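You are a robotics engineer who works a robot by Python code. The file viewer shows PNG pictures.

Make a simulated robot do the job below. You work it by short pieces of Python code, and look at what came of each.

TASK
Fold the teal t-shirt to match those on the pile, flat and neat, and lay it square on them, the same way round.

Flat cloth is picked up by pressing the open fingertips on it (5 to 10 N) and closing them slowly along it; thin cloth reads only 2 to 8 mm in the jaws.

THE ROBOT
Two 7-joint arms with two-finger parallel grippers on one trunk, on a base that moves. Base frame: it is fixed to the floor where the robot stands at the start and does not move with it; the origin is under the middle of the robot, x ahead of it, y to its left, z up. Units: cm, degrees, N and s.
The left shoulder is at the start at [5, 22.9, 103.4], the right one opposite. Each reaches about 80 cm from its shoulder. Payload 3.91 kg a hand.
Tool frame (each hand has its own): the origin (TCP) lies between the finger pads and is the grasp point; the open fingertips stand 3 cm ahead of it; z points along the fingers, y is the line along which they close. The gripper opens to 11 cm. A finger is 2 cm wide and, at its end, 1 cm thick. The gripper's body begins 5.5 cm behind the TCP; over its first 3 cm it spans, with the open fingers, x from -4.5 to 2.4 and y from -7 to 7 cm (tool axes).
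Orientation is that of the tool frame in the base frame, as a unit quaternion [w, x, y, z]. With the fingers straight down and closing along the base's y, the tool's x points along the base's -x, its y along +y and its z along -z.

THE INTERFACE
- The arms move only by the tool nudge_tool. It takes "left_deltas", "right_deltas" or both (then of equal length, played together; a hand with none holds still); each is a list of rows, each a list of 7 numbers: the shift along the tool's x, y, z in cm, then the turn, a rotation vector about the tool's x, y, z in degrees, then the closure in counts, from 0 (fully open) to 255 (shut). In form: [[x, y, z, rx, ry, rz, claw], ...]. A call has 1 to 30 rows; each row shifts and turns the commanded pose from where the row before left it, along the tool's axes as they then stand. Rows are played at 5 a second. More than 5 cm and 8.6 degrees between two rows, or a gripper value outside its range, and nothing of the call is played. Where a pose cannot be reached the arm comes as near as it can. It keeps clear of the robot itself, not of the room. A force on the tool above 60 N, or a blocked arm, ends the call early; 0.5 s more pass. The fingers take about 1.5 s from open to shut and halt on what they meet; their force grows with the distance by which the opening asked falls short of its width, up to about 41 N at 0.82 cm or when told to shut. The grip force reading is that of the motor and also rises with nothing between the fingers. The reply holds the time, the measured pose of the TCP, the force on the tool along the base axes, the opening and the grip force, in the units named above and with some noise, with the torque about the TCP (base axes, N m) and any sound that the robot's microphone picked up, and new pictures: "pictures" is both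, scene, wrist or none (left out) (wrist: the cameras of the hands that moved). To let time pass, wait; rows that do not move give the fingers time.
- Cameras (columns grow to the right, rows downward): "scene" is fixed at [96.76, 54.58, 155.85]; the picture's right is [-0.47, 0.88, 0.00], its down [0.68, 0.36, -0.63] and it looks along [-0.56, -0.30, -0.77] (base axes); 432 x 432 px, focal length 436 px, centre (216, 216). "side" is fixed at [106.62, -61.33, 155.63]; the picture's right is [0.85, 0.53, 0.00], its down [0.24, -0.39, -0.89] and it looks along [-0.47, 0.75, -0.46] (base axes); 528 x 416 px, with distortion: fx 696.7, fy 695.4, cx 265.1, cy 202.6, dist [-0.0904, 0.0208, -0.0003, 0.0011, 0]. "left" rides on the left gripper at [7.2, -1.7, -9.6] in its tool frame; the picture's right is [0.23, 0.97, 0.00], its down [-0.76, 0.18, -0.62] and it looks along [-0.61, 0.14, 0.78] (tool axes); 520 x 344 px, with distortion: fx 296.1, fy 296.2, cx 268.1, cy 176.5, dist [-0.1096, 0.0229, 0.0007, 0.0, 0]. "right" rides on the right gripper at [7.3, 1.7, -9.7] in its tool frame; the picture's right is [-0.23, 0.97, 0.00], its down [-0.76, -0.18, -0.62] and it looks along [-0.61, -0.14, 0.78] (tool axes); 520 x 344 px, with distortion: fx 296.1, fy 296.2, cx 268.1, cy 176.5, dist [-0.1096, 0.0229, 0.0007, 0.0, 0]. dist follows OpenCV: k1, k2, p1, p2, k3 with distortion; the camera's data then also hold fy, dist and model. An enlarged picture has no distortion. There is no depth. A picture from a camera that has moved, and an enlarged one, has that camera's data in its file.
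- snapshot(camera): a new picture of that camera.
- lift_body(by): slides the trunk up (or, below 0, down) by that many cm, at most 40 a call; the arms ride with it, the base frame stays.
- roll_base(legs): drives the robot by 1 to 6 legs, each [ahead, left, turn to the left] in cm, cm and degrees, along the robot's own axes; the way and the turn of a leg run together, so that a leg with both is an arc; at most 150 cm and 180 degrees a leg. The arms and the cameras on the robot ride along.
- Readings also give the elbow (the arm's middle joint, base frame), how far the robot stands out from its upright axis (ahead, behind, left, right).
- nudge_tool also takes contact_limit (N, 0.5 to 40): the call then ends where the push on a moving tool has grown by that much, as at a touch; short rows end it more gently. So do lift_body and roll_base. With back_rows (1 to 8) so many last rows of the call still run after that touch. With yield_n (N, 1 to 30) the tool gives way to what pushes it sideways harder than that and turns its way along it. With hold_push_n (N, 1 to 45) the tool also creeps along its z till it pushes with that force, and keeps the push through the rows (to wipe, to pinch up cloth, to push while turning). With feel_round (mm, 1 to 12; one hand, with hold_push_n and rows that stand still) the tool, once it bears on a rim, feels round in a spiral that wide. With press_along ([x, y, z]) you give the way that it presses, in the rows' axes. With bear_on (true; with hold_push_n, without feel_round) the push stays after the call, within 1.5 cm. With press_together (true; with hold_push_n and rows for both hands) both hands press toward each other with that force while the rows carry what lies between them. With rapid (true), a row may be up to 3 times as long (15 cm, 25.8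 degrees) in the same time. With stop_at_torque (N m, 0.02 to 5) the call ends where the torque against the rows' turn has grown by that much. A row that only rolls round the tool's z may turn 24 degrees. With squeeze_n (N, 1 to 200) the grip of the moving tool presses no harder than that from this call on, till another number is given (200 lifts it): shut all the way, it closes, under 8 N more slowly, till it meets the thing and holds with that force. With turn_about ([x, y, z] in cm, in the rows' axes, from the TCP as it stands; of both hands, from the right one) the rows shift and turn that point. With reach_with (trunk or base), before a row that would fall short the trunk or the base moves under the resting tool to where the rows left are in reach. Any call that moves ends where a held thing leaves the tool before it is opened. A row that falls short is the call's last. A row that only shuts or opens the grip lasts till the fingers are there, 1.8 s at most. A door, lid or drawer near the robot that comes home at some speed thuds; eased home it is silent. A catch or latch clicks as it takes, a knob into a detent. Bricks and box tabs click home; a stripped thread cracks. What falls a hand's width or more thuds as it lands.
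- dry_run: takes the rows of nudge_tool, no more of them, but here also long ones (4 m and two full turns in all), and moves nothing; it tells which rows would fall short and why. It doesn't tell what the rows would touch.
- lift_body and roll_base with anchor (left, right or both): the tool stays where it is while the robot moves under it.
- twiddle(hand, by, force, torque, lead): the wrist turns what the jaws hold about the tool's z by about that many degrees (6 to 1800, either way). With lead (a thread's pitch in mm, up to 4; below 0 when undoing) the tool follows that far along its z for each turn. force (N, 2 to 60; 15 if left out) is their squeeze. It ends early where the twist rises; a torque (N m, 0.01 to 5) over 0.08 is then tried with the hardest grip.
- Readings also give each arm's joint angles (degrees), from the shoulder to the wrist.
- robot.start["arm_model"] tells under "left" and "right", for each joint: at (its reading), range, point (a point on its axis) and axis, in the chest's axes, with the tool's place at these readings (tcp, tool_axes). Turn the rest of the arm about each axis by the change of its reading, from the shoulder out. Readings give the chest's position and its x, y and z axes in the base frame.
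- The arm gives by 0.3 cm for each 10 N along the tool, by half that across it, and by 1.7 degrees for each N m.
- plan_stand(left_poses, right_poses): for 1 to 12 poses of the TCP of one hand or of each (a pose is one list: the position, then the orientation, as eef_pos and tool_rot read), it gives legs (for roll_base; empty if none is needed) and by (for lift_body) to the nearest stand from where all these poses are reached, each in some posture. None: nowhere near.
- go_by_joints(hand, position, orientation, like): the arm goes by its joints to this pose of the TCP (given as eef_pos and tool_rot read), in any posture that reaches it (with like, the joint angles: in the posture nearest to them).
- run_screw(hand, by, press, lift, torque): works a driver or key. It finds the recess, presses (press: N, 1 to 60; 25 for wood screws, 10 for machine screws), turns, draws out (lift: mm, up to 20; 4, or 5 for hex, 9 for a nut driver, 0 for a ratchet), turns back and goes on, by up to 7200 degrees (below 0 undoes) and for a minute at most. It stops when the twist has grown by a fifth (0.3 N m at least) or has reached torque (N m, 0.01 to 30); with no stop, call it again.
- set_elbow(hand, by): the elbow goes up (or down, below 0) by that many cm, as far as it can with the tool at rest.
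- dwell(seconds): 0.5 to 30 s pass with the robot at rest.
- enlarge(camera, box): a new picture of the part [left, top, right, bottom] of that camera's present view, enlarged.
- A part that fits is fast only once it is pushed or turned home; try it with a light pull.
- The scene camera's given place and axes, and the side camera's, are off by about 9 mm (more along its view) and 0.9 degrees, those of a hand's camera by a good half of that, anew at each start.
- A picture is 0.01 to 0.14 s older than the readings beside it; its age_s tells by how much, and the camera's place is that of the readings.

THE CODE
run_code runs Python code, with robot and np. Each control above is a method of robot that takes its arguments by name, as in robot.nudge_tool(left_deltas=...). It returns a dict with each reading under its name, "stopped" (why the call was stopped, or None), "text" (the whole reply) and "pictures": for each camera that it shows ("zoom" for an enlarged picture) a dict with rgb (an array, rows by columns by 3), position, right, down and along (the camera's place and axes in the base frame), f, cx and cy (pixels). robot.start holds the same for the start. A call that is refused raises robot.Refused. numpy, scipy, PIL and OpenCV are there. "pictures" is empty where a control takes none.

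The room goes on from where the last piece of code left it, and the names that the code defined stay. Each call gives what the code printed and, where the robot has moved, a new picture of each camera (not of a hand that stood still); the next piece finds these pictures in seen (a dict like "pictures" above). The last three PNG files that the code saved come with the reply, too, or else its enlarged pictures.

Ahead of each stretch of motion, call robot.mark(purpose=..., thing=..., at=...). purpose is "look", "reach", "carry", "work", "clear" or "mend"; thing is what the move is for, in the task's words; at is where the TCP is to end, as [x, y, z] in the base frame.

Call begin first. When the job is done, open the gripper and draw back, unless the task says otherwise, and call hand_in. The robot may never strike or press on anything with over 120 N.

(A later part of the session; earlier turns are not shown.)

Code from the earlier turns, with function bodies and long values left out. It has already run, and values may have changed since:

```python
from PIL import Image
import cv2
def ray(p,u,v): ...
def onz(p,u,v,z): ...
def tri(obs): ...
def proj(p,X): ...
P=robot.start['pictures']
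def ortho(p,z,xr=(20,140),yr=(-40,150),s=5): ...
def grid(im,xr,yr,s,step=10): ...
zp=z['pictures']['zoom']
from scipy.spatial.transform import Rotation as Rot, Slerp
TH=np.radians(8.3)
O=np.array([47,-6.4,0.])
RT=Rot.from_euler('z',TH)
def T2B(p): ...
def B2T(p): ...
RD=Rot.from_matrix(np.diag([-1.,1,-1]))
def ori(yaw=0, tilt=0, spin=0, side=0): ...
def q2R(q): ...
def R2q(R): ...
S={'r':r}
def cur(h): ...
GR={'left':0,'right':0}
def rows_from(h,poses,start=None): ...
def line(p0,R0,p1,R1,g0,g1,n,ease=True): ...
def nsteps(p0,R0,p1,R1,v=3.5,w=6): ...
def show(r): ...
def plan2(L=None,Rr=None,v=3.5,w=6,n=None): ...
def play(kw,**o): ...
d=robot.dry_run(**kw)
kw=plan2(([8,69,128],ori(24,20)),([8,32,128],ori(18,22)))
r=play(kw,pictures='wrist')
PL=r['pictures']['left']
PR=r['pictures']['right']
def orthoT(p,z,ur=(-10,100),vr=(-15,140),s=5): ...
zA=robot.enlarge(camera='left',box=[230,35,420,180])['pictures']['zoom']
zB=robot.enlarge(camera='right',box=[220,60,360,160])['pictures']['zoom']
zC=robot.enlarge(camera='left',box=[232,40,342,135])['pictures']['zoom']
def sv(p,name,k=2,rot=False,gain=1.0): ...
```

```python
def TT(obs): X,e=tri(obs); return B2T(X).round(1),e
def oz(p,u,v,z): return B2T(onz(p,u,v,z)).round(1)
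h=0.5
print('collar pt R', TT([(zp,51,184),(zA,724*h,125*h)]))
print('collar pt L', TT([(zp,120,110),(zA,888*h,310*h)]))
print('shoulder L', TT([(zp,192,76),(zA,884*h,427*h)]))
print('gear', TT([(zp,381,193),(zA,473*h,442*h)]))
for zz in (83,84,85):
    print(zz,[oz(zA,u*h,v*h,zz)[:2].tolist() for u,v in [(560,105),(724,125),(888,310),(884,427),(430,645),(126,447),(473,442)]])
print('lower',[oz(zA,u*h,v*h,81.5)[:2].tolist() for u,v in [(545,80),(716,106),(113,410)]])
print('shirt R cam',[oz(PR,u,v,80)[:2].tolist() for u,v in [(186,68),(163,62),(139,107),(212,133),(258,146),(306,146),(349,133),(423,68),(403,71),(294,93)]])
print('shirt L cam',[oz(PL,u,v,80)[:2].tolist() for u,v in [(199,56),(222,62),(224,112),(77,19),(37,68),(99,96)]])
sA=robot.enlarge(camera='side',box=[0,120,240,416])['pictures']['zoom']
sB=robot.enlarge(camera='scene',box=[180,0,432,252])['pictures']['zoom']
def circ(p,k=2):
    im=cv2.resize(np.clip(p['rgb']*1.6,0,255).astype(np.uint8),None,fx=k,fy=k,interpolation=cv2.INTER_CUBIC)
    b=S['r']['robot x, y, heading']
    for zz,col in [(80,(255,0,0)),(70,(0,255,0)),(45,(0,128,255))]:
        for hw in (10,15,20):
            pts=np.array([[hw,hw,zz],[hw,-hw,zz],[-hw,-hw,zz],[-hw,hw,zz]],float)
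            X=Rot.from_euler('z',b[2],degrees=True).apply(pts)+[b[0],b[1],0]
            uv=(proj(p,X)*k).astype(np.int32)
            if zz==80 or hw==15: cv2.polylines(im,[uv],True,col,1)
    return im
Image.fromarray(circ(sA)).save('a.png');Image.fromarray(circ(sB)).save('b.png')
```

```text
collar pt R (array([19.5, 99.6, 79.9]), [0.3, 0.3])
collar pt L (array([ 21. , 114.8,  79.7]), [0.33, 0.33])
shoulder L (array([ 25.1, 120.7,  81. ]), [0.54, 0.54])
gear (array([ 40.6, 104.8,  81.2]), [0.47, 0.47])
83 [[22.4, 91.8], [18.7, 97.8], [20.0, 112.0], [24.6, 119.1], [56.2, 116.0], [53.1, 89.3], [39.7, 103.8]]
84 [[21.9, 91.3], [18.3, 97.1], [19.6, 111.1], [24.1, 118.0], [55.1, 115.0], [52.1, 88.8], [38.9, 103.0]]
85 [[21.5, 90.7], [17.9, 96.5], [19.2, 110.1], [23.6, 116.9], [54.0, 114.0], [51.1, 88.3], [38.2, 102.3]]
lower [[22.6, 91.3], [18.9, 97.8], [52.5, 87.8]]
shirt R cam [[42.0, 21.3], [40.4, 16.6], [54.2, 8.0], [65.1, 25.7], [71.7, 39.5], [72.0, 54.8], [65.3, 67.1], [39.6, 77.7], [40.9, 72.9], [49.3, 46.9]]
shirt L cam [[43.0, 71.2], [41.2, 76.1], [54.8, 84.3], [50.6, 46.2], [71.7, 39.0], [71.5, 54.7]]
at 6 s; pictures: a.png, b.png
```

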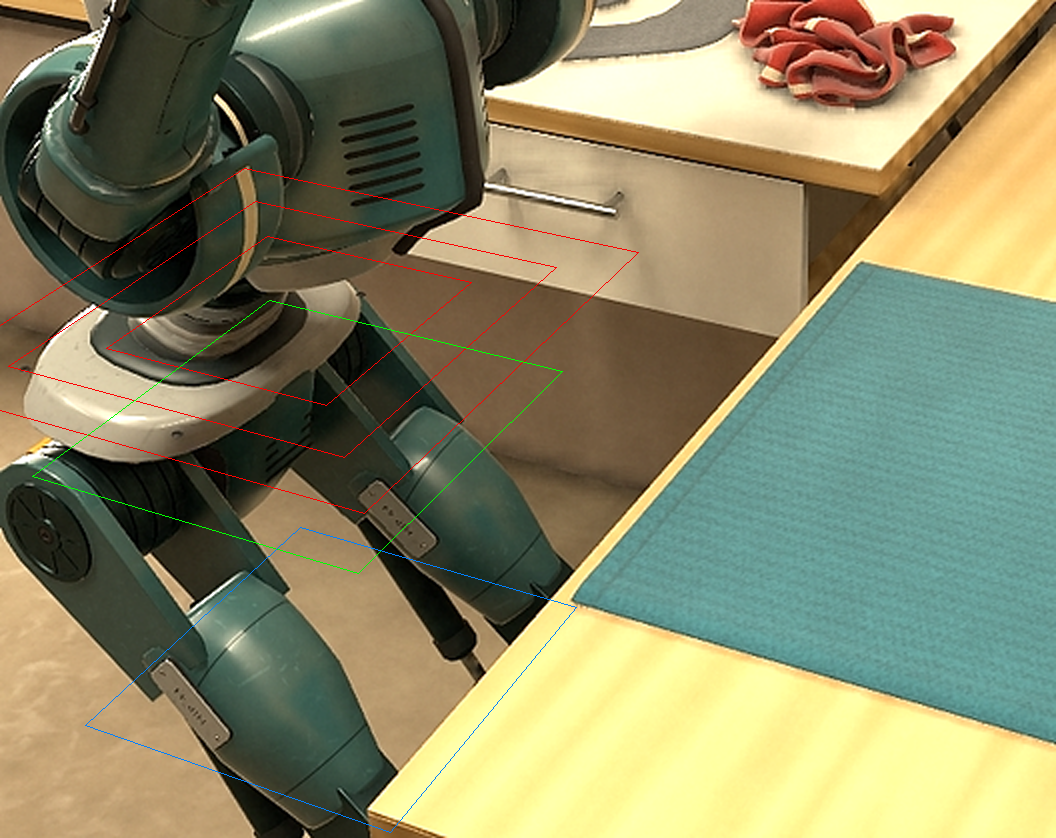

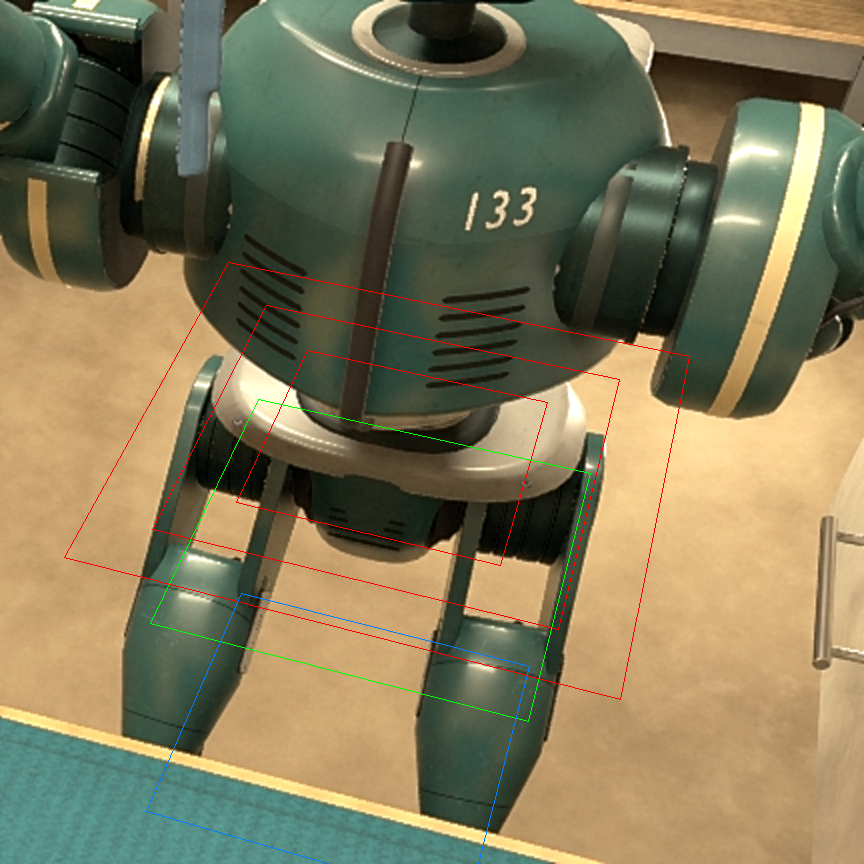

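```python
from scipy.optimize import least_squares
AM=robot.start['arm_model']
def rodr(a,t):
    a=np.array(a)/np.linalg.norm(a);K=np.array([[0,-a[2],a[1]],[a[2],0,-a[0]],[-a[1],a[0],0]])
    return np.eye(3)+np.sin(t)*K+(1-np.cos(t))*K@K
def fk(h,q):
    m=AM[h];R=np.eye(3);t=np.zeros(3);pts=[]
    for i in range(7):
        pt=np.array(m['point'][i]);pts.append(R@pt+t)
        Ri=rodr(m['axis'][i],np.radians(q[i]-m['at'][i]))
        t=R@(pt-Ri@pt)+t;R=R@Ri
    return R@np.array(m['tcp'])+t,R@np.array(m['tool_axes']).T,pts
for h in ['left','right']:
    p,R,pts=fk(h,S['r'][h+'_joint angles']);C=np.array(S['r']['chest axes']).T
    print(h,(C@p+S['r']['chest position']).round(1),S['r'][h+'_eef_pos'])
    p,R,pts=fk(h,[0,0,0,2,0,0,0]);print(' zero',p.round(1),R.round(2).tolist(),np.linalg.norm(pts[5]-pts[1]).round(1))
def to_chest(stand,pT,Rb):
    u,v,hd,zc=stand
    Rc=Rot.from_euler('z',hd,degrees=True)
    return Rc.inv().apply(np.array(pT,float)-[u,v,zc]),(Rc.inv()*RT.inv()*Rb)
def ik(h,p,R,q0,wreg=0.01):
    lo,hi=np.array(AM[h]['range']).T
    Rm=R.as_matrix();mid=(lo+hi)/2;half=(hi-lo)/2
    def f(q):
        pp,RR,pts=fk(h,q)
        e=Rot.from_matrix(Rm.T@RR).as_rotvec()
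        return np.concatenate([pp-p,e*30,wreg*(q-q0)/3,0.15*((q-mid)/half)**4])
    s=least_squares(f,np.clip(q0,lo+1e-3,hi-1e-3),bounds=(lo,hi),max_nfev=60)
    return s.x,np.linalg.norm(s.fun[:3]),np.degrees(np.linalg.norm(s.fun[3:6])/30)
def chain(h,seq,q0):
    q=np.array(q0,float)
    for name,stand,pT,Rb in seq:
        p,R=to_chest(stand,pT,Rb);q,e,er=ik(h,p,R,q)
        el=fk(h,q)[2][3];elT=Rot.from_euler('z',stand[2],degrees=True).apply(el)+[stand[0],stand[1],stand[3]]
        print(f'{h[0]} {name:10s} err {e:.1f} {er:.1f} q',np.round(q).astype(int).tolist(),'elbow',elT.round(0),'rel',p.round(0))
    return q
def tcp_for(contact,Rb,edge=True):
    # TCP (table frame) for fingertips whose lowest edge touches at contact
    Rt=RT.inv()*Rb;z_=Rt.apply([0,0,1]);x_=Rt.apply([1,0,0])
    off=3*z_
    if edge and abs(x_[2])>0.05: off=off+x_*(-np.sign(x_[2]))
    return np.array(contact,float)-off
st1=(-17,47,-45,103.4)
for tl in (20,30):
    Rf=ori(0,tl)
    for q0 in ([80,20,-80,40,-60,60,0],[60,10,0,40,0,-60,0],[80,20,80,40,60,60,0]):
        chain('left',[('far',st1,tcp_for([64.5,33.3,80],Rf),Rf)],q0)
for yaw in (0,-180):
    Rn=ori(yaw,0)
    for q0 in ([80,20,-80,90,-60,60,0],[80,40,-60,90,-60,60,-120],[80,40,-60,90,-60,60,120]):
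        chain('right',[('near',st1,tcp_for([4,31.5,80],Rn),Rn)],q0)
```

```text
left [ 44.9  63.1 128. ] [44.89, 63.12, 128.01]
 zero [  6.7  22.9 -80. ] [[-1.0, 0.0, 0.04], [0.0, 1.0, 0.0], [-0.04, 0.0, -1.0]] 61.1
right [ 50.2  26.4 128. ] [50.24, 26.43, 128.02]
 zero [  6.7 -22.9 -80. ] [[-1.0, -0.0, 0.03], [-0.0, 1.0, 0.0], [-0.03, 0.0, -1.0]] 61.1
l far        err 0.1 0.1 q [89, 25, -103, 12, -88, 69, -146] elbow [ 31.  47. 102.] rel [ 67.  48. -20.]
l far        err 0.1 0.1 q [82, 20, -1, 11, -5, -75, 27] elbow [ 31.  46. 101.] rel [ 67.  48. -20.]
l far        err 0.1 0.1 q [88, 16, 97, 7, 76, 69, -157] elbow [ 31.  46. 102.] rel [ 67.  48. -20.]
l far        err 0.0 0.0 q [94, 38, -110, 44, -100, 62, -123] elbow [ 33.  54. 104.] rel [ 67.  47. -20.]
l far        err 0.0 0.0 q [63, 17, 5, 44, -11, -82, 27] elbow [29. 47. 92.] rel [ 67.  47. -20.]
l far        err 2.3 2.4 q [86, 17, 93, 2, 74, 62, -149] elbow [ 31.  47. 102.] rel [ 67.  47. -20.]
r near       err 0.0 0.0 q [98, 6, -98, 120, -87, 80, -111] elbow [ -9.   5. 107.] rel [ 26.   4. -20.]
r near       err 0.0 0.0 q [95, 6, -96, 120, -89, 83, -111] elbow [ -9.   5. 106.] rel [ 26.   4. -20.]
r near       err 1.8 4.1 q [159, -23, -136, 123, 11, 25, 172] elbow [-12.  29. 129.] rel [ 26.   4. -20.]
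r near       err 0.0 0.0 q [101, 5, -101, 120, -85, 76, 68] elbow [ -9.   5. 109.] rel [ 26.   4. -20.]
r near       err 0.0 0.0 q [97, 6, -98, 120, -87, 80, 69] elbow [ -9.   5. 107.] rel [ 26.   4. -20.]
r near       err 0.0 0.0 q [95, 6, -96, 120, -89, 83, 69] elbow [ -9.   4. 106.] rel [ 26.   4. -20.]
at 6 s; pictures: none, as the robot has not moved
```

```python
def RY(a): return RT*Rot.from_euler('z',a,degrees=True)*RT.inv()
def RV(a): return RT*Rot.from_euler('y',-a,degrees=True)*RT.inv()
Rf=ori(0,25);Rn=ori(0,0)
st1=(-17,47,-45,106);st1u=(-17,47,-45,121);st2=(-14,42,0,121);st2l=(-14,42,0,112)
st3a=(-20,50,20,112);st3b=(-20,22,20,112);st4=(-11,58,20,123)
seqL=[('G1',st1,tcp_for([64.5,33.3,80],Rf),Rf),('up1',st1,[55,52,105],RY(22)*Rf),('up2',st1,[38,57,122],RY(45)*Rf),
 ('cross',st2,[35,72,137],RV(20)*RY(90)*Rf),('far',st2,[58,72,136],RV(55)*RY(90)*Rf),('mid',st2,[33,72,108],RV(45)*RY(90)*Rf),('down',st2,[6,72,83],RV(45)*RY(90)*Rf),
 ('G2',st2l,[55,60,83],ori(90,10*0)),('G2mid',st2l,[34,60,103],ori(90)),('G2end',st2l,[12,60,84],ori(0,30,90)),
 ('G3',st3a,[11,74,83],ori(0)),('G3up',st3a,[11,54,103],ori(0)),('G3mid',st3b,[11,28,103],ori(0)),('G3end',st3b,[11,10,84],ori(0,0,0,30)),
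 ('G4',(-20,15,30,112),[11,11,83],ori(0)),('c',st4,[40,100,123],ori(0,30,-90)),('P0',st4,[52,112.5,122],ori(-5,70,-90)),('P1',st4,[24,115,87],ori(-5,0,-90))]
seqR=[('G1',st1,[4,31.5,83],Rn),('up1',st1,[0,30,105],RY(22)*Rn),('up2',st1,[-5,14,122],RY(45)*Rn),
 ('cross',st2,[35,12,137],RV(20)*RY(90)*Rn),('far',st2,[58,12,136],RV(55)*RY(90)*Rn),('mid',st2,[33,12,108],RV(45)*RY(90)*Rn),('down',st2,[6,12,83],RV(45)*RY(90)*Rn),
 ('G2',st2l,[43,12,83],ori(90)),('G2mid',st2l,[34,12,93],ori(90)),('G2end',st2l,[24,12,84],ori(0,30,90)),
 ('G3',st3a,[30,74,83],ori(0,0,0,10)),('G3up',st3a,[30,54,103],ori(0)),('G3mid',st3b,[30,28,103],ori(0)),('G3end',st3b,[30,10,84],ori(0,0,0,30)),
 ('G4',(-20,15,30,112),[30,11,83],ori(0)),('c',st4,[38,80,123],ori(0,30,-90)),('P0',st4,[50.5,91.5,122],ori(-5,70,-90)),('P1',st4,[22,94,87],ori(-5,0,-90))]
chain('left',seqL,[80,25,-70,35,70,-65,35]);print()
chain('right',seqR,[80,15,-80,120,90,-80,69])
```

```text
l G1         err 0.0 0.0 q [80, 34, -76, 32, 61, -69, 46] elbow [ 33.  52. 102.] rel [ 67.  48. -23.]
l up1        err 0.0 0.0 q [102, 69, -75, 81, 64, -109, 70] elbow [ 32.  71. 109.] rel [47. 54. -1.]
l up2        err 5.6 0.6 q [170, 47, -147, 83, 106, -115, 98] elbow [ 22.  71. 127.] rel [32. 46. 16.]
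l cross      err 0.0 0.0 q [153, 31, -128, 78, 107, -101, 123] elbow [  5.  79. 145.] rel [49. 30. 16.]
l far        err 0.0 0.0 q [126, 16, -124, 42, 83, -64, 128] elbow [ 16.  72. 138.] rel [72. 30. 15.]
l mid        err 0.0 0.0 q [107, 59, -111, 129, 44, -92, 172] elbow [  8.  91. 125.] rel [ 47.  30. -13.]
l down       err 0.0 0.0 q [-37, 54, -41, 137, -45, -85, 172] elbow [-20.  89. 105.] rel [ 20.  30. -38.]
l G2         err 2.8 3.3 q [77, -3, -23, 8, 22, -81, 96] elbow [ 22.  63. 107.] rel [ 69.  18. -29.]
l G2mid      err 12.4 13.5 q [101, -5, -69, 2, 70, -115, 98] elbow [ 21.  60. 119.] rel [48. 18. -9.]
l G2end      err 33.6 40.2 q [65, -23, -89, 2, 60, -82, 128] elbow [ 16.  51. 100.] rel [ 26.  18. -28.]
l G3         err 0.0 0.0 q [76, 39, -93, 116, 75, -84, 59] elbow [ -6.  98. 106.] rel [ 37.  12. -29.]
l G3up       err 0.0 0.0 q [102, 3, -82, 105, 104, -95, 83] elbow [  5.  83. 119.] rel [30. -7. -9.]
l G3mid      err 0.0 0.0 q [106, 7, -85, 107, 107, -92, 81] elbow [  4.  57. 120.] rel [31. -5. -9.]
l G3end      err 7.8 9.2 q [64, -23, -93, 82, 61, -115, 84] elbow [  5.  41. 100.] rel [ 25. -22. -28.]
l G4         err 0.0 0.0 q [64, -20, -91, 86, 65, -96, 75] elbow [  1.  39. 100.] rel [ 25. -19. -29.]
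l c          err 0.0 0.0 q [96, 37, -68, 74, 79, -87, -74] elbow [  4. 106. 126.] rel [62. 22.  0.]
l P0         err 0.0 0.0 q [83, 30, -50, 40, 89, -43, -122] elbow [  7. 104. 121.] rel [78. 30. -1.]
l P1         err 0.0 0.0 q [63, 52, -76, 65, 78, -76, -102] elbow [ -4. 109. 114.] rel [ 52.  42. -36.]

r G1         err 0.0 0.0 q [86, 6, -95, 120, 84, -87, 69] elbow [ -9.   4. 104.] rel [ 26.   4. -23.]
r up1        err 0.0 0.0 q [111, 13, -70, 118, 120, -101, 45] elbow [-13.   4. 118.] rel [24.  0. -1.]
r up2        err 0.0 0.0 q [142, 35, -90, 93, 138, -115, -21] elbow [-30.   4. 127.] rel [ 32. -15.  16.]
r cross      err 0.0 0.0 q [139, 44, -102, 74, 108, -104, -60] elbow [  7.  -1. 139.] rel [ 49. -30.  16.]
r far        err 0.0 0.0 q [121, 28, -101, 44, 91, -59, -72] elbow [ 15.   6. 135.] rel [ 72. -30.  15.]
r mid        err 0.0 0.0 q [106, 77, -107, 130, 53, -62, -26] elbow [ -0. -11. 123.] rel [ 47. -30. -13.]
r down       err 0.0 0.0 q [43, 81, -132, 138, -47, -69, 29] elbow [ -6. -11. 115.] rel [ 20. -30. -38.]
r G2         err 0.0 0.0 q [69, 39, -70, 66, 73, -88, -65] elbow [ 15.   1. 103.] rel [ 57. -30. -29.]
r G2mid      err 0.0 0.0 q [76, 55, -71, 97, 83, -98, -51] elbow [ 10.  -5. 108.] rel [ 48. -30. -19.]
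r G2end      err 0.0 0.0 q [56, 81, -82, 135, 40, -62, -23] elbow [ -3. -11. 108.] rel [ 38. -30. -28.]
r G3         err 0.0 0.0 q [66, -3, -66, 54, 60, -85, 70] elbow [ 18.  43. 100.] rel [ 55.   5. -29.]
r G3up       err 0.0 0.0 q [89, 31, -71, 91, 90, -109, 81] elbow [ 23.  26. 112.] rel [ 48. -13.  -9.]
r G3mid      err 0.0 0.0 q [95, 28, -80, 88, 95, -103, 81] elbow [ 23.  -0. 115.] rel [ 49. -11.  -9.]
r G3end      err 0.0 0.0 q [68, 74, -86, 108, 100, -52, 45] elbow [ 12. -22. 108.] rel [ 43. -28. -28.]
r G4         err 0.0 0.0 q [76, 62, -92, 111, 79, -79, 79] elbow [ 23. -18. 108.] rel [ 41. -28. -29.]
r c          err 0.0 0.0 q [98, -4, -68, 70, 57, -112, 172] elbow [ 29.  52. 128.] rel [54.  4.  0.]
r P0         err 2.8 3.3 q [95, -23, -86, 33, 21, -80, 172] elbow [ 23.  61. 126.] rel [69. 10. -1.]
r P1         err 4.2 6.6 q [52, -23, -65, 47, 40, -87, 172] elbow [ 18.  59. 107.] rel [ 43.  23. -36.]
at 6 s; pictures: none, as the robot has not moved
```

```python
def stand_now():
    b=S['r']['robot x, y, heading'];c=S['r']['chest position'];t=B2T([c[0],c[1],0]);return (t[0],t[1],b[2]-8.3,c[2])
def emu(stand,pT,Rb):
    p,R=to_chest(stand,pT,Rb);n=stand_now();Rc=Rot.from_euler('z',n[2],degrees=True)
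    return T2B(Rc.apply(p)+[n[0],n[1],n[3]]),RT*Rc*R
for st in [(-17.5,48,-45,104),(-18,49,-45,104),(-18,50,-50,104)]:
    for tl in (25,32):
        Rf=ori(0,tl)
        pl,Rl=emu(st,tcp_for([64.5,33.3,80],Rf),Rf);pr,Rr_=emu(st,[4,31.5,83],ori(0))
        ps=robot.plan_stand(left_poses=[[*pl,*R2q(Rl)]],right_poses=[[*pr,*R2q(Rr_)]])
        print(st,tl,ps['text'])
        chain('left',[('G1',st,tcp_for([64.5,33.3,80],Rf),Rf)],[80,25,-70,35,70,-65,35])
    d=robot.dry_run(right_deltas=rows_from('right',[(pr+[0,0,15],Rr_,0),(pr,Rr_,0)]));print(d['text'])
```

```text
(-17.5, 48, -45, 104) 25 legs: [[7.5, 7.5, 0.0], [0.0, 0.0, -15.0]]
by: 10.0
l G1         err 0.0 0.0 q [83, 29, -76, 24, 62, -70, 42] elbow [ 31.  51. 101.] rel [ 68.  47. -21.]
(-17.5, 48, -45, 104) 32 legs: [[7.5, 7.5, 0.0], [0.0, 0.0, -15.0]]
by: 10.0
l G1         err 0.0 0.0 q [80, 37, -77, 41, 54, -69, 54] elbow [ 32.  55. 100.] rel [ 68.  47. -21.]
every row is in reach
(-18, 49, -45, 104) 25 legs: [[7.5, 7.5, 0.0], [0.0, 0.0, -15.0]]
by: 0.0
l G1         err 0.2 0.2 q [85, 21, -76, 8, 63, -66, 35] elbow [ 29.  48. 102.] rel [ 69.  47. -21.]
(-18, 49, -45, 104) 32 legs: [[7.5, 7.5, 0.0], [0.0, 0.0, -15.0]]
by: 0.0
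l G1         err 0.0 0.0 q [81, 33, -78, 35, 55, -67, 52] elbow [ 32.  54. 100.] rel [ 69.  47. -21.]
every row is in reach
(-18, 50, -50, 104) 25 legs: [[7.5, 7.5, 0.0], [0.0, 0.0, -15.0]]
by: 0.0
l G1         err 0.0 0.0 q [83, 36, -76, 28, 61, -71, 44] elbow [ 32.  52. 101.] rel [ 66.  52. -21.]
(-18, 50, -50, 104) 32 legs: [[7.5, 7.5, 0.0], [0.0, 0.0, -15.0]]
by: 0.0
l G1         err 0.0 0.0 q [80, 42, -77, 44, 54, -69, 55] elbow [ 33.  55. 100.] rel [ 65.  52. -21.]
every row is in reach
at 6 s; pictures: scene, side
```

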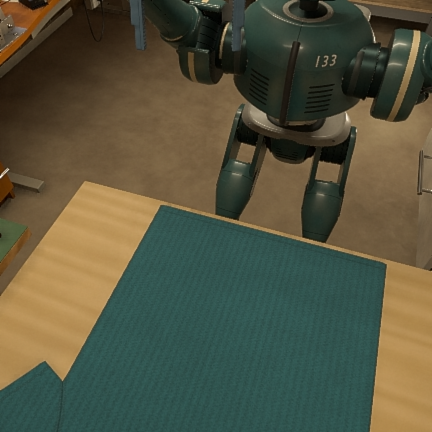

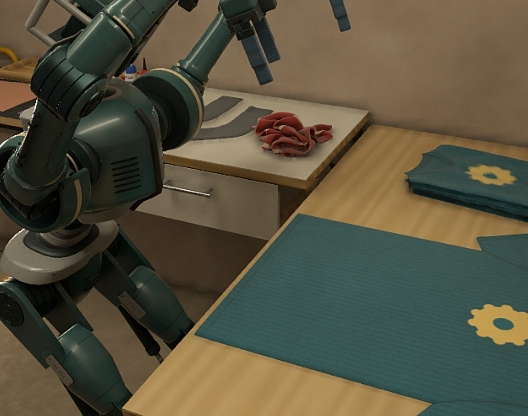

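```python
for st in [(-17.5,48,-45,104),(-17,47,-47,104),(-18,48,-50,104)]:
    for tl in (28,35):
        Rf=ori(0,tl)
        pl,Rl=emu(st,tcp_for([64.5,33.3,80],Rf),Rf);pr,Rr_=emu(st,[4,31.5,83],ori(0))
        ps=robot.plan_stand(left_poses=[[*pl,*R2q(Rl)]]);ps2=robot.plan_stand(right_poses=[[*pr,*R2q(Rr_)]])
        print(st,tl,ps['legs'],ps['by'],ps2['legs'],ps2['by'])
d=robot.dry_run(left_deltas=rows_from('left',[(pl+[0,0,15],Rl,0),(pl,Rl,0)]));print(d['text'])
```

```text
(-17.5, 48, -45, 104) 28 [[15.0, 0.0, 0.0]] 0.0 [] 0.0
(-17.5, 48, -45, 104) 35 [[7.5, 7.5, 0.0]] 0.0 [] 0.0
(-17, 47, -47, 104) 28 [[7.5, 7.5, 0.0]] 0.0 [] 0.0
(-17, 47, -47, 104) 35 [[7.5, 0.0, 0.0]] 0.0 [] 0.0
(-18, 48, -50, 104) 28 [[7.5, 7.5, 0.0]] 0.0 [] 0.0
(-18, 48, -50, 104) 35 [[7.5, 7.5, 0.0]] 0.0 [] 0.0
left hand would fall short: row 2 (row 2: joint 1, 2 at its end (1 is at the shoulder); short by 1.5 cm and 0.0 degrees; another posture of the arm reaches the last pose; with reach_with the robot looks for a place from which the rows are in reach)
at 6 s; pictures: scene, side
```

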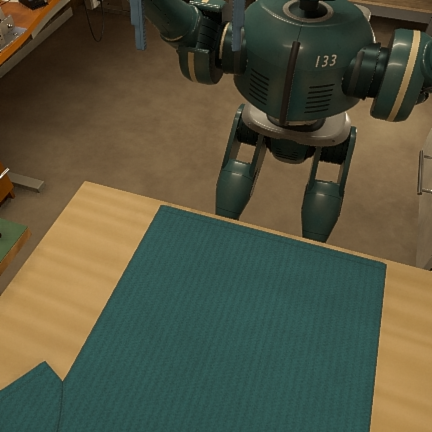

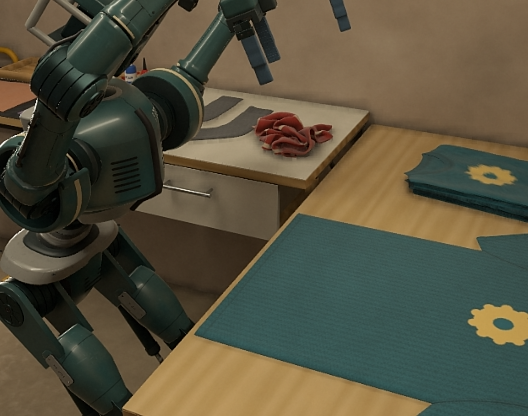

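```python
def leg_to(u,v,hd):
    n=stand_now();d=Rot.from_euler('z',-n[2],degrees=True).apply([u-n[0],v-n[1],0]);th=np.radians(hd-n[2])
    s=np.sinc(th/2/np.pi);a=Rot.from_euler('z',-th/2).apply(d)/s
    return [float(a[0]),float(a[1]),float(hd-n[2])]
robot.mark(purpose='reach',thing='teal t-shirt, shoulder and hem on its right fold line',at=T2B([62,33.3,83]).tolist())
lg=leg_to(-17.5,47.5,-48);print(lg)
r=robot.roll_base(legs=[lg]);show(r);print(stand_now())
```

```text
[14.087789336771818, 12.325028563455767, -47.9]
t 12.7 stopped stopped in leg 1: the robot was blocked (the scanner: something stands in the base's way); the commanded pose is now the measured one
left T [ 29.8  38.  128. ] z [ 0.32 -0.11 -0.94] y [ 0.32  0.95 -0.  ] F [-0.1, -0.2, -0.1] w 11.0 gf 0.0 elb [ 19.  63. 127.] q [-27, 147, 72, 67, -66, 115, -126]
right T [  4.6  10.8 128. ] z [ 0.34 -0.16 -0.93] y [0.42 0.91 0.  ] F [0.0, -0.3, 0.0] w 11.0 gf 0.0 elb [-25.   8. 127.] q [142, 21, -86, 65, -64, 109, -144]
base T [-19.9  47.4] -43.0 chest z 103.4 out [47.0, 30.0, 45.0, 38.0]
(np.float64(-19.90044633995694), np.float64(47.368904731590476), -43.0, 103.4)
at 13 s; pictures: scene, right, left, side
```

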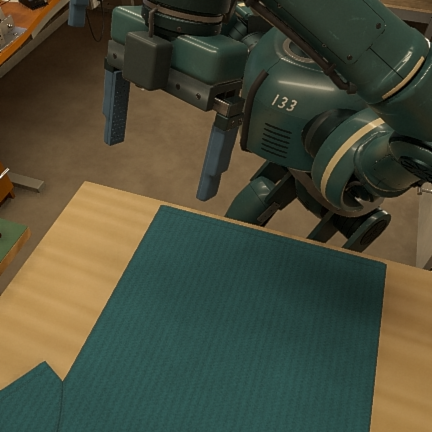

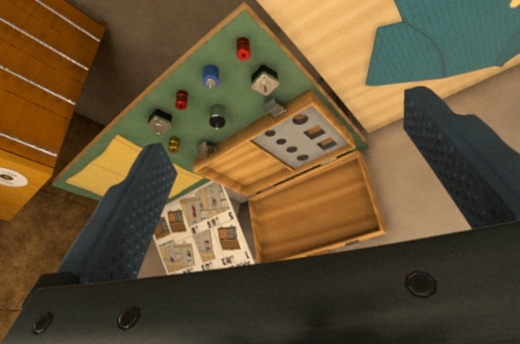

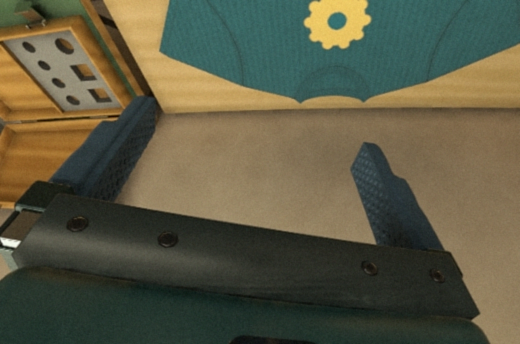

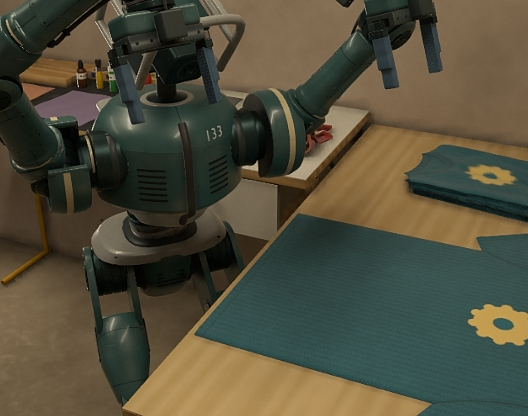

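```python
PL2=r['pictures'].get('left');print(r['text'])
PL2=seen['left'];PR2=seen['right']
sA=robot.enlarge(camera='side',box=[60,170,320,416])['pictures']['zoom']
sB=robot.enlarge(camera='scene',box=[252,100,432,280])['pictures']['zoom']
sv(sA,'a.png',2,gain=1.7);sv(sB,'b.png',2,gain=1.7)
Image.fromarray(orthoT(PL2,80,(30,80),(0,90),10)).save('o.png')
```

```text
clock: 12.7
left_eef_pos: [71.0, 35.54, 127.99]
left_tool_rot: [0.173, 0.091, 0.981, -0.018]
left_ft_force: [-0.1, -0.2, -0.1]
left_torque: [0.02, -0.02, 0.0]
left_gripper_width: 11.0
left_grasp_force: 0.0
left_joint angles: [-26.9, 146.7, 71.5, 67.1, -65.8, 115.1, -126.4]
left_elbow: [56.9, 58.98, 127.2]
right_eef_pos: [49.99, 4.98, 128.02]
right_tool_rot: [0.189, 0.143, 0.971, -0.027]
right_ft_force: [0.0, -0.3, 0.0]
right_torque: [0.03, 0.0, 0.02]
right_gripper_width: 11.0
right_grasp_force: 0.0
right_joint angles: [141.6, 20.6, -86.2, 65.4, -63.9, 109.1, -144.5]
right_elbow: [21.5, -1.88, 126.81]
trunk travel left (down, up): [-25.4, 24.9]
robot x, y, heading: [20.42, 37.65, -34.7]
stands out: [47.0, 30.0, 45.0, 38.0]
chest position: [20.47, 37.6, 103.4]
chest axes: [[0.8226, -0.5686, 0.0], [0.5686, 0.8226, 0.0], [0.0, 0.0, 1.0]]
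stops so far: 1
stopped in leg 1: the robot was blocked (the scanner: something stands in the base's way); the commanded pose is now the measured one
at 13 s; pictures: a.png, b.png, o.png
```

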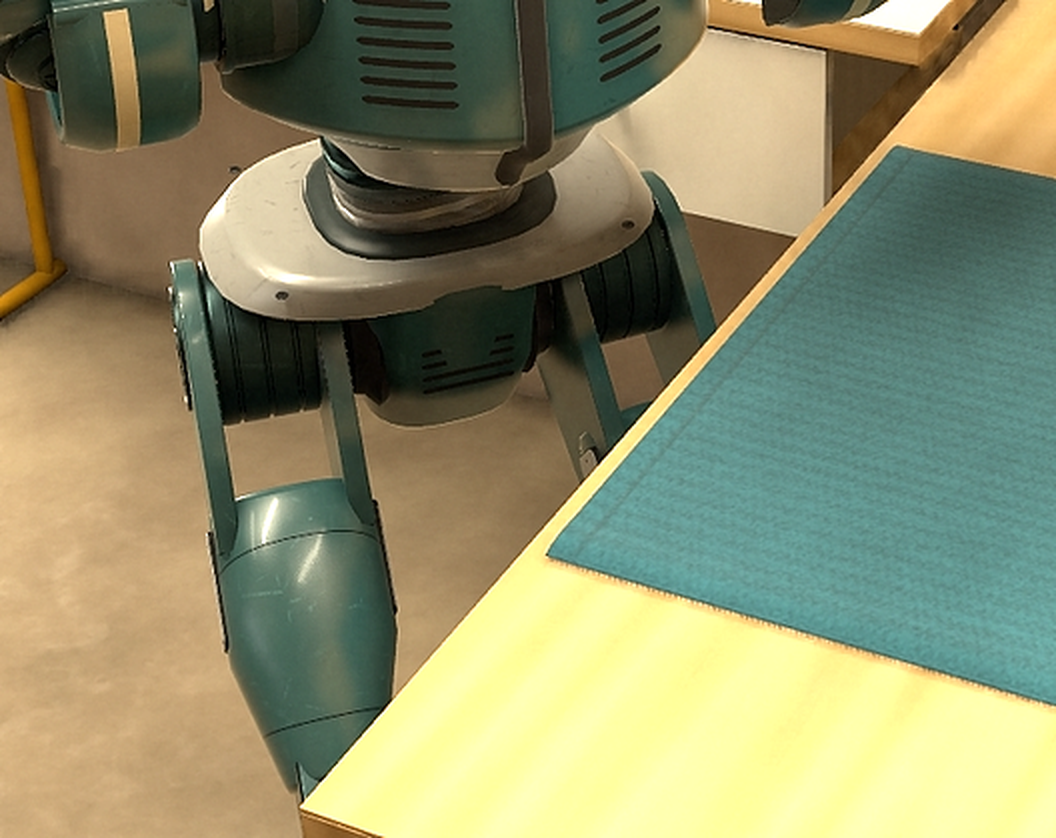

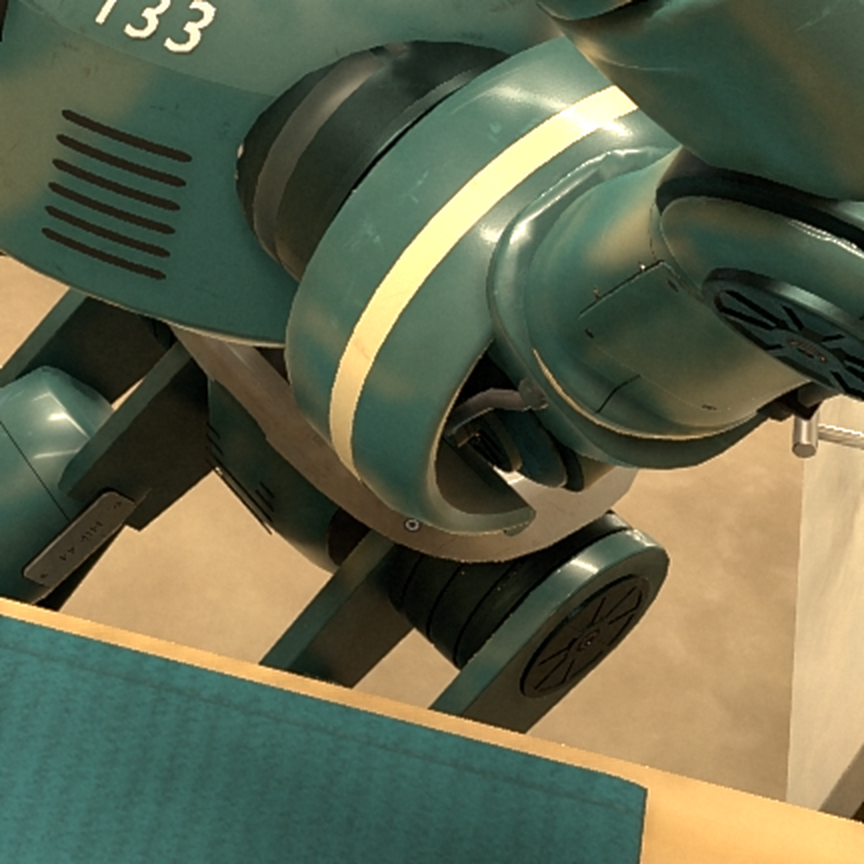

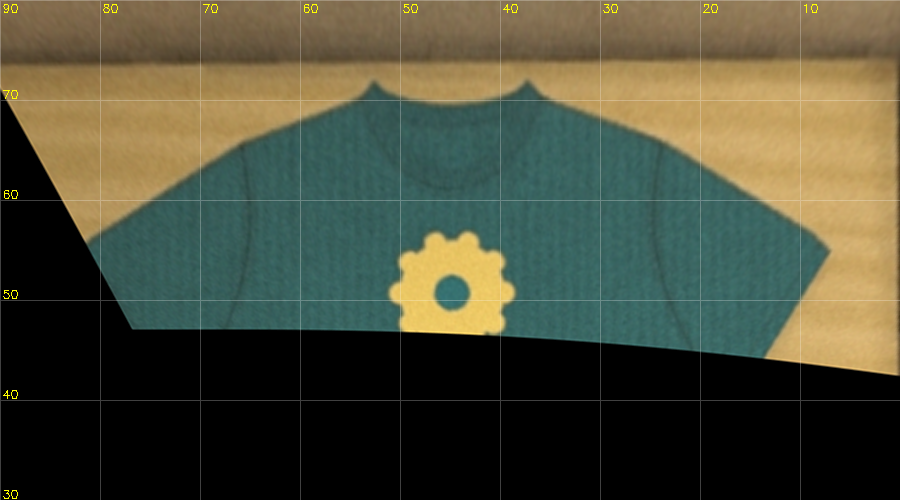

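```python
st=stand_now()
Rf=ori(-8,36);Rn=ori(0,0)
pf=tcp_for([64.3,31.4,80],Rf);zf=(RT.inv()*Rf).apply([0,0,1])
pre=pf-5*zf+[0,0,5]
q=chain('left',[('G1',st,pf,Rf),('pre',st,pre,Rf)],[80,25,-70,35,70,-65,35])
q2=chain('right',[('G1',st,[4,31.4,83],Rn),('pre',st,[4,31.4,93],Rn)],[80,15,-80,120,90,-80,69])
robot.mark(purpose='reach',thing='teal t-shirt, right shoulder on the fold line',at=T2B(pf).tolist())
try:
    r=robot.go_by_joints(hand='left',position=T2B(pre).tolist(),orientation=R2q(Rf),like=q.tolist());show(r)
    robot.mark(purpose='reach',thing='teal t-shirt, hem on the right fold line',at=T2B([4,31.4,83]).tolist())
    r=robot.go_by_joints(hand='right',position=T2B([4,31.4,93]).tolist(),orientation=R2q(Rn),like=q2.tolist());show(r)
except robot.Refused as e: print('refused',e)
```

```text
l G1         err 0.0 0.0 q [82, 30, -77, 31, 56, -59, 42] elbow [ 29.  52. 100.] rel [ 72.  45. -20.]
l pre        err 0.0 0.0 q [89, 38, -77, 50, 56, -73, 47] elbow [ 30.  56. 103.] rel [ 69.  44. -11.]
r G1         err 0.0 0.0 q [89, 7, -92, 115, 88, -88, 66] elbow [-10.   5. 103.] rel [ 28.   5. -20.]
r pre        err 0.0 0.0 q [102, 7, -84, 113, 104, -92, 64] elbow [-11.   5. 110.] rel [ 28.   5. -10.]
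t 18.8 stopped None
left T [60.5 31.9 92. ] z [ 0.58 -0.08 -0.81] y [0.14 0.99 0.  ] F [0.1, 0.1, 0.0] w 11.0 gf 0.0 elb [ 30.  56. 103.] q [87, 38, -73, 49, 53, -74, 46]
right T [  4.6  10.8 128. ] z [ 0.34 -0.16 -0.93] y [0.42 0.91 0.  ] F [0.3, -0.4, 0.1] w 11.0 gf 0.0 elb [-25.   8. 127.] q [142, 21, -86, 66, -64, 109, -144]
base T [-19.9  47.4] -43.0 chest z 103.46 out [75.0, 30.0, 50.0, 38.0]
t 24.1 stopped None
left T [60.5 32.  92. ] z [ 0.58 -0.08 -0.81] y [0.14 0.99 0.  ] F [0.1, 0.3, 0.1] w 11.0 gf 0.0 elb [ 30.  56. 103.] q [87, 38, -73, 50, 53, -74, 46]
right T [ 4.  31.4 93. ] z [ 0.  0. -1.] y [0. 1. 0.] F [0.2, 0.1, 0.1] w 11.0 gf 0.0 elb [-11.   5. 110.] q [102, 7, -83, 113, 104, -93, 64]
base T [-19.9  47.4] -43.0 chest z 103.4 out [75.0, 30.0, 50.0, 30.0]
at 24 s; pictures: scene, right, left, side
```

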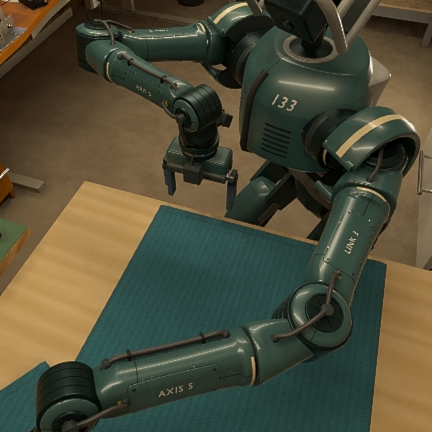

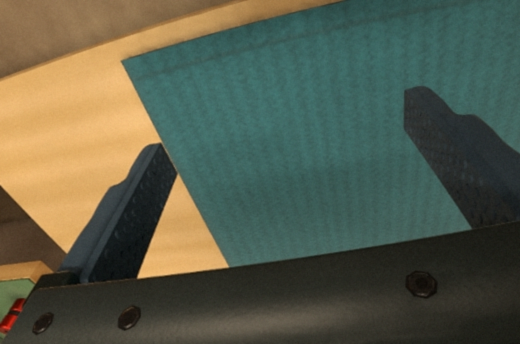

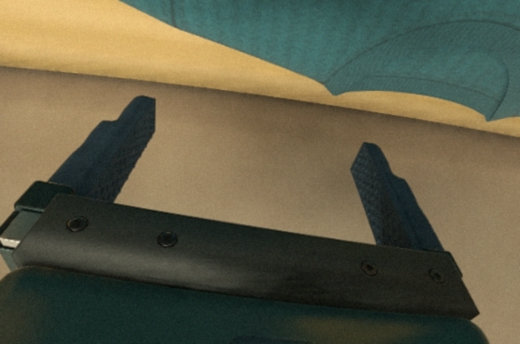

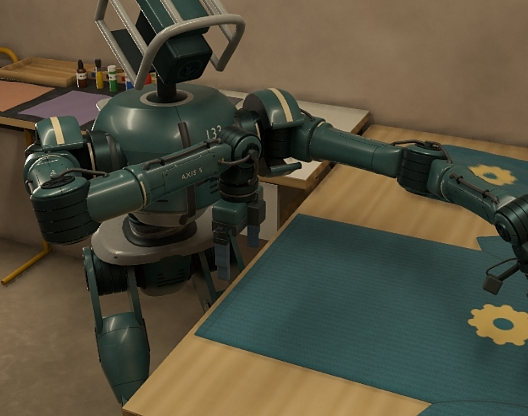

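```python
PL3=robot.snapshot(camera='left')['pictures']['left'];PR3=robot.snapshot(camera='right')['pictures']['right']
def tips(p,h,w):
    pp,R=cur(h);out=[]
    for sy in (-1,1):
        for sx in (-1,1):
            out.append(proj(p,pp+R.apply([sx,sy*w/2,3]))[0].round(0).tolist())
    return out
print(tips(PL3,'left',11),tips(PR3,'right',11))
for zz in (79.5,80,80.5,81):
    print(zz,'hem',oz(PR3,121,61,zz),oz(PR3,229,267,zz),oz(PR3,330,3,zz),'collar',oz(PL3,333,95,zz),oz(PL3,486,121,zz),'shoulder',oz(PL3,174,27,zz))
print(TT([(PL3,333,95),(PL2,300,103),(PR,258,146),(PL,37,68)]),TT([(PL3,486,121),(PL2,364,102),(PR,306,146),(PL,99,96)]))
print(TT([(PR3,121,61),(P['left'],147,156),(P['right'],387,94)]))
sv(PL3,'a.png',2);sv(PR3,'b.png',2)
Image.fromarray(np.hstack([orthoT(PL3,80,(45,80),(15,60),12),orthoT(PR3,80,(-5,30),(10,55),12)])).save('o.png')
```

```text
[[154.0, 130.0], [154.0, 92.0], [362.0, 171.0], [379.0, 140.0]] [[175.0, 172.0], [159.0, 141.0], [380.0, 133.0], [380.0, 96.0]]
79.5 hem [ 0.6 20.3 79.5] [28.6 20.3 79.5] [ 0.4 36.7 79.5] collar [73.5 37.2 79.5] [73.4 53.1 79.5] shoulder [67.1 23.3 79.5]
80 hem [ 0.5 20.6 80. ] [27.9 20.6 80. ] [ 0.3 36.7 80. ] collar [72.7 37.  80. ] [72.6 52.5 80. ] shoulder [66.6 23.6 80. ]
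80.5 hem [ 0.4 20.8 80.5] [27.2 20.9 80.5] [ 0.2 36.6 80.5] collar [71.9 36.9 80.5] [71.9 51.8 80.5] shoulder [66.  23.8 80.5]
81 hem [ 0.3 21.1 81. ] [26.5 21.2 81. ] [ 0.1 36.5 81. ] collar [71.2 36.7 81. ] [71.1 51.2 81. ] shoulder [65.4 24.1 81. ]
(array([73.3, 38.1, 79. ]), [1.05, 0.92, 1.5, 0.35]) (array([73.9, 54.3, 78.5]), [0.66, 1.06, 1.15, 0.31])
(array([ 0.3, 21.3, 81.2]), [0.08, 0.07, 0.02])
at 24 s; pictures: a.png, b.png, o.png
```

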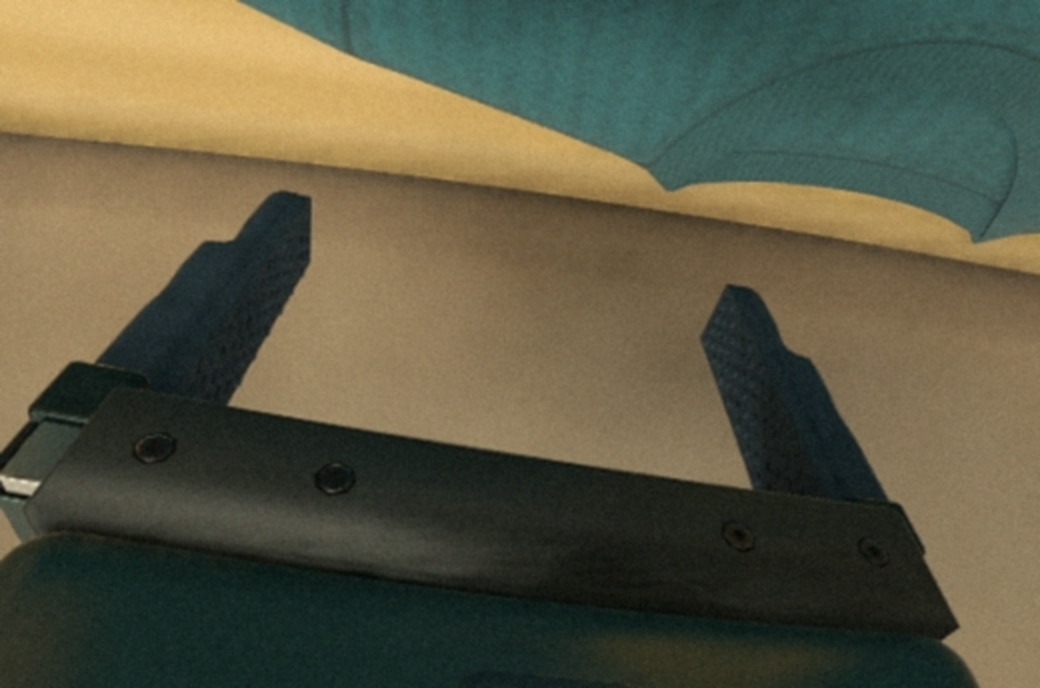

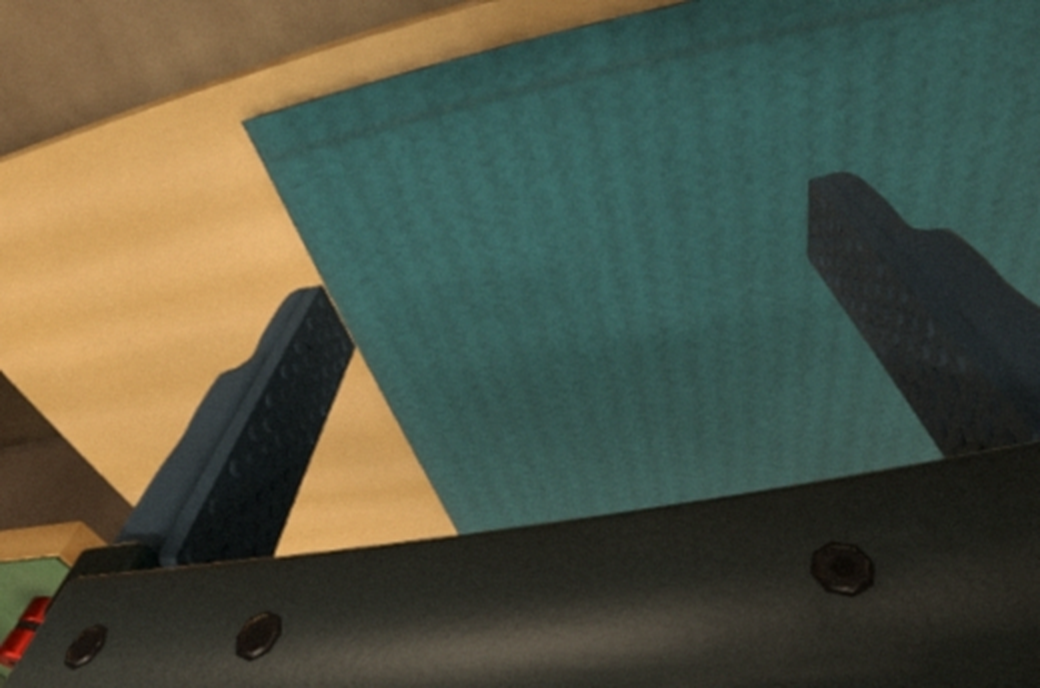

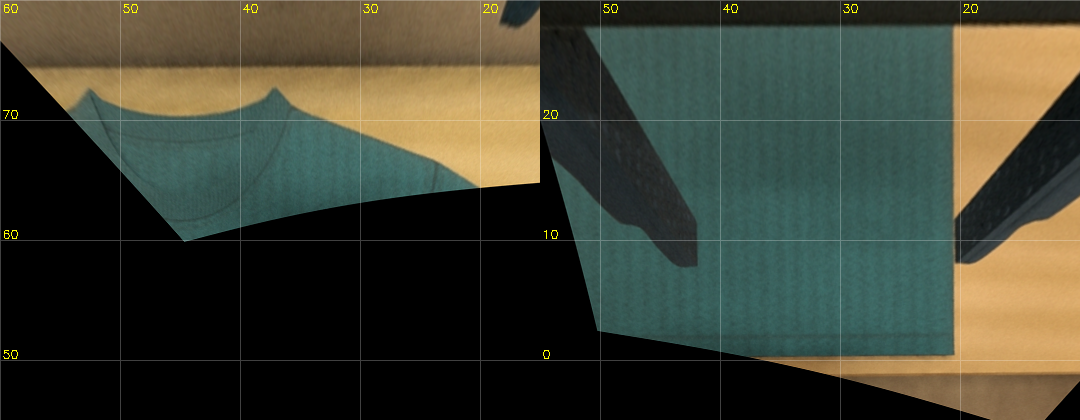

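```python
OBS={
 'scene':(P['scene'],'scene',{'hemR':(161,205),'hemL':(386,264),'tc':(85,181),'apR':(63,381),'slR':(45,361)}),
 'side':(P['side'],'side',{'hemR':(195,335),'hemL':(299,213),'tc':(122,408),'apR':(431,403),'apL':(481,250),'slL':(476,237),'gear':(504,324)}),
 'L0':(P['left'],'left',{'hemR':(147,156),'hemL':(416,175),'tc':(38,141)}),
 'R0':(P['right'],'right',{'hemR':(387,94),'tc':(227,136)}),
 'L1':(PL,'left',{'apL':(199,56),'slL':(222,62),'stL':(224,112),'gear':(77,19),'cR':(37,68),'cL':(99,96)}),
 'R1':(PR,'right',{'apR':(186,68),'slR':(163,62),'stR':(139,107),'cR':(258,146),'cL':(306,146),'slL':(423,68),'apL':(403,71),'gear':(294,93)}),
 'L2':(PL2,'left',{'cR':(300,103),'cL':(364,102),'gear':(337,21),'stR':(160,51)}),
 'R2':(PR2,'right',{'stR':(366,85),'slR':(377,27),'apR':(402,22),'cR':(502,67)}),
 'L3':(PL3,'left',{'cR':(333,95),'cL':(486,121)}),
 'R3':(PR3,'right',{'hemR':(121,61)}),
 'LF':(PL3,'left',{'a':(155,131),'b':(155,98),'c':(350,168),'d':(364,143)}),
 'RF':(PR3,'right',{'a':(177,174),'b':(161,143),'c':(404,127),'d':(404,90)})}
tiles=[]
for k,(p,c,fs) in OBS.items():
    for n,(u,v) in fs.items():
        M=np.array([[8,0,64-8*u],[0,8,64-8*v]],float)
        t=cv2.warpAffine(np.clip(p['rgb']*1.4,0,255).astype(np.uint8),M,(128,128),flags=cv2.INTER_CUBIC)
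        cv2.drawMarker(t,(64,64),(255,0,0),cv2.MARKER_CROSS,9,1);cv2.putText(t,k+' '+n,(2,12),0,0.4,(255,255,255),1)
        tiles.append(t)
while len(tiles)%9: tiles.append(np.zeros((128,128,3),np.uint8))
Image.fromarray(np.vstack([np.hstack(tiles[i:i+9]) for i in range(0,len(tiles),9)])).save('o.png')
```

```text
at 24 s; pictures: o.png
```

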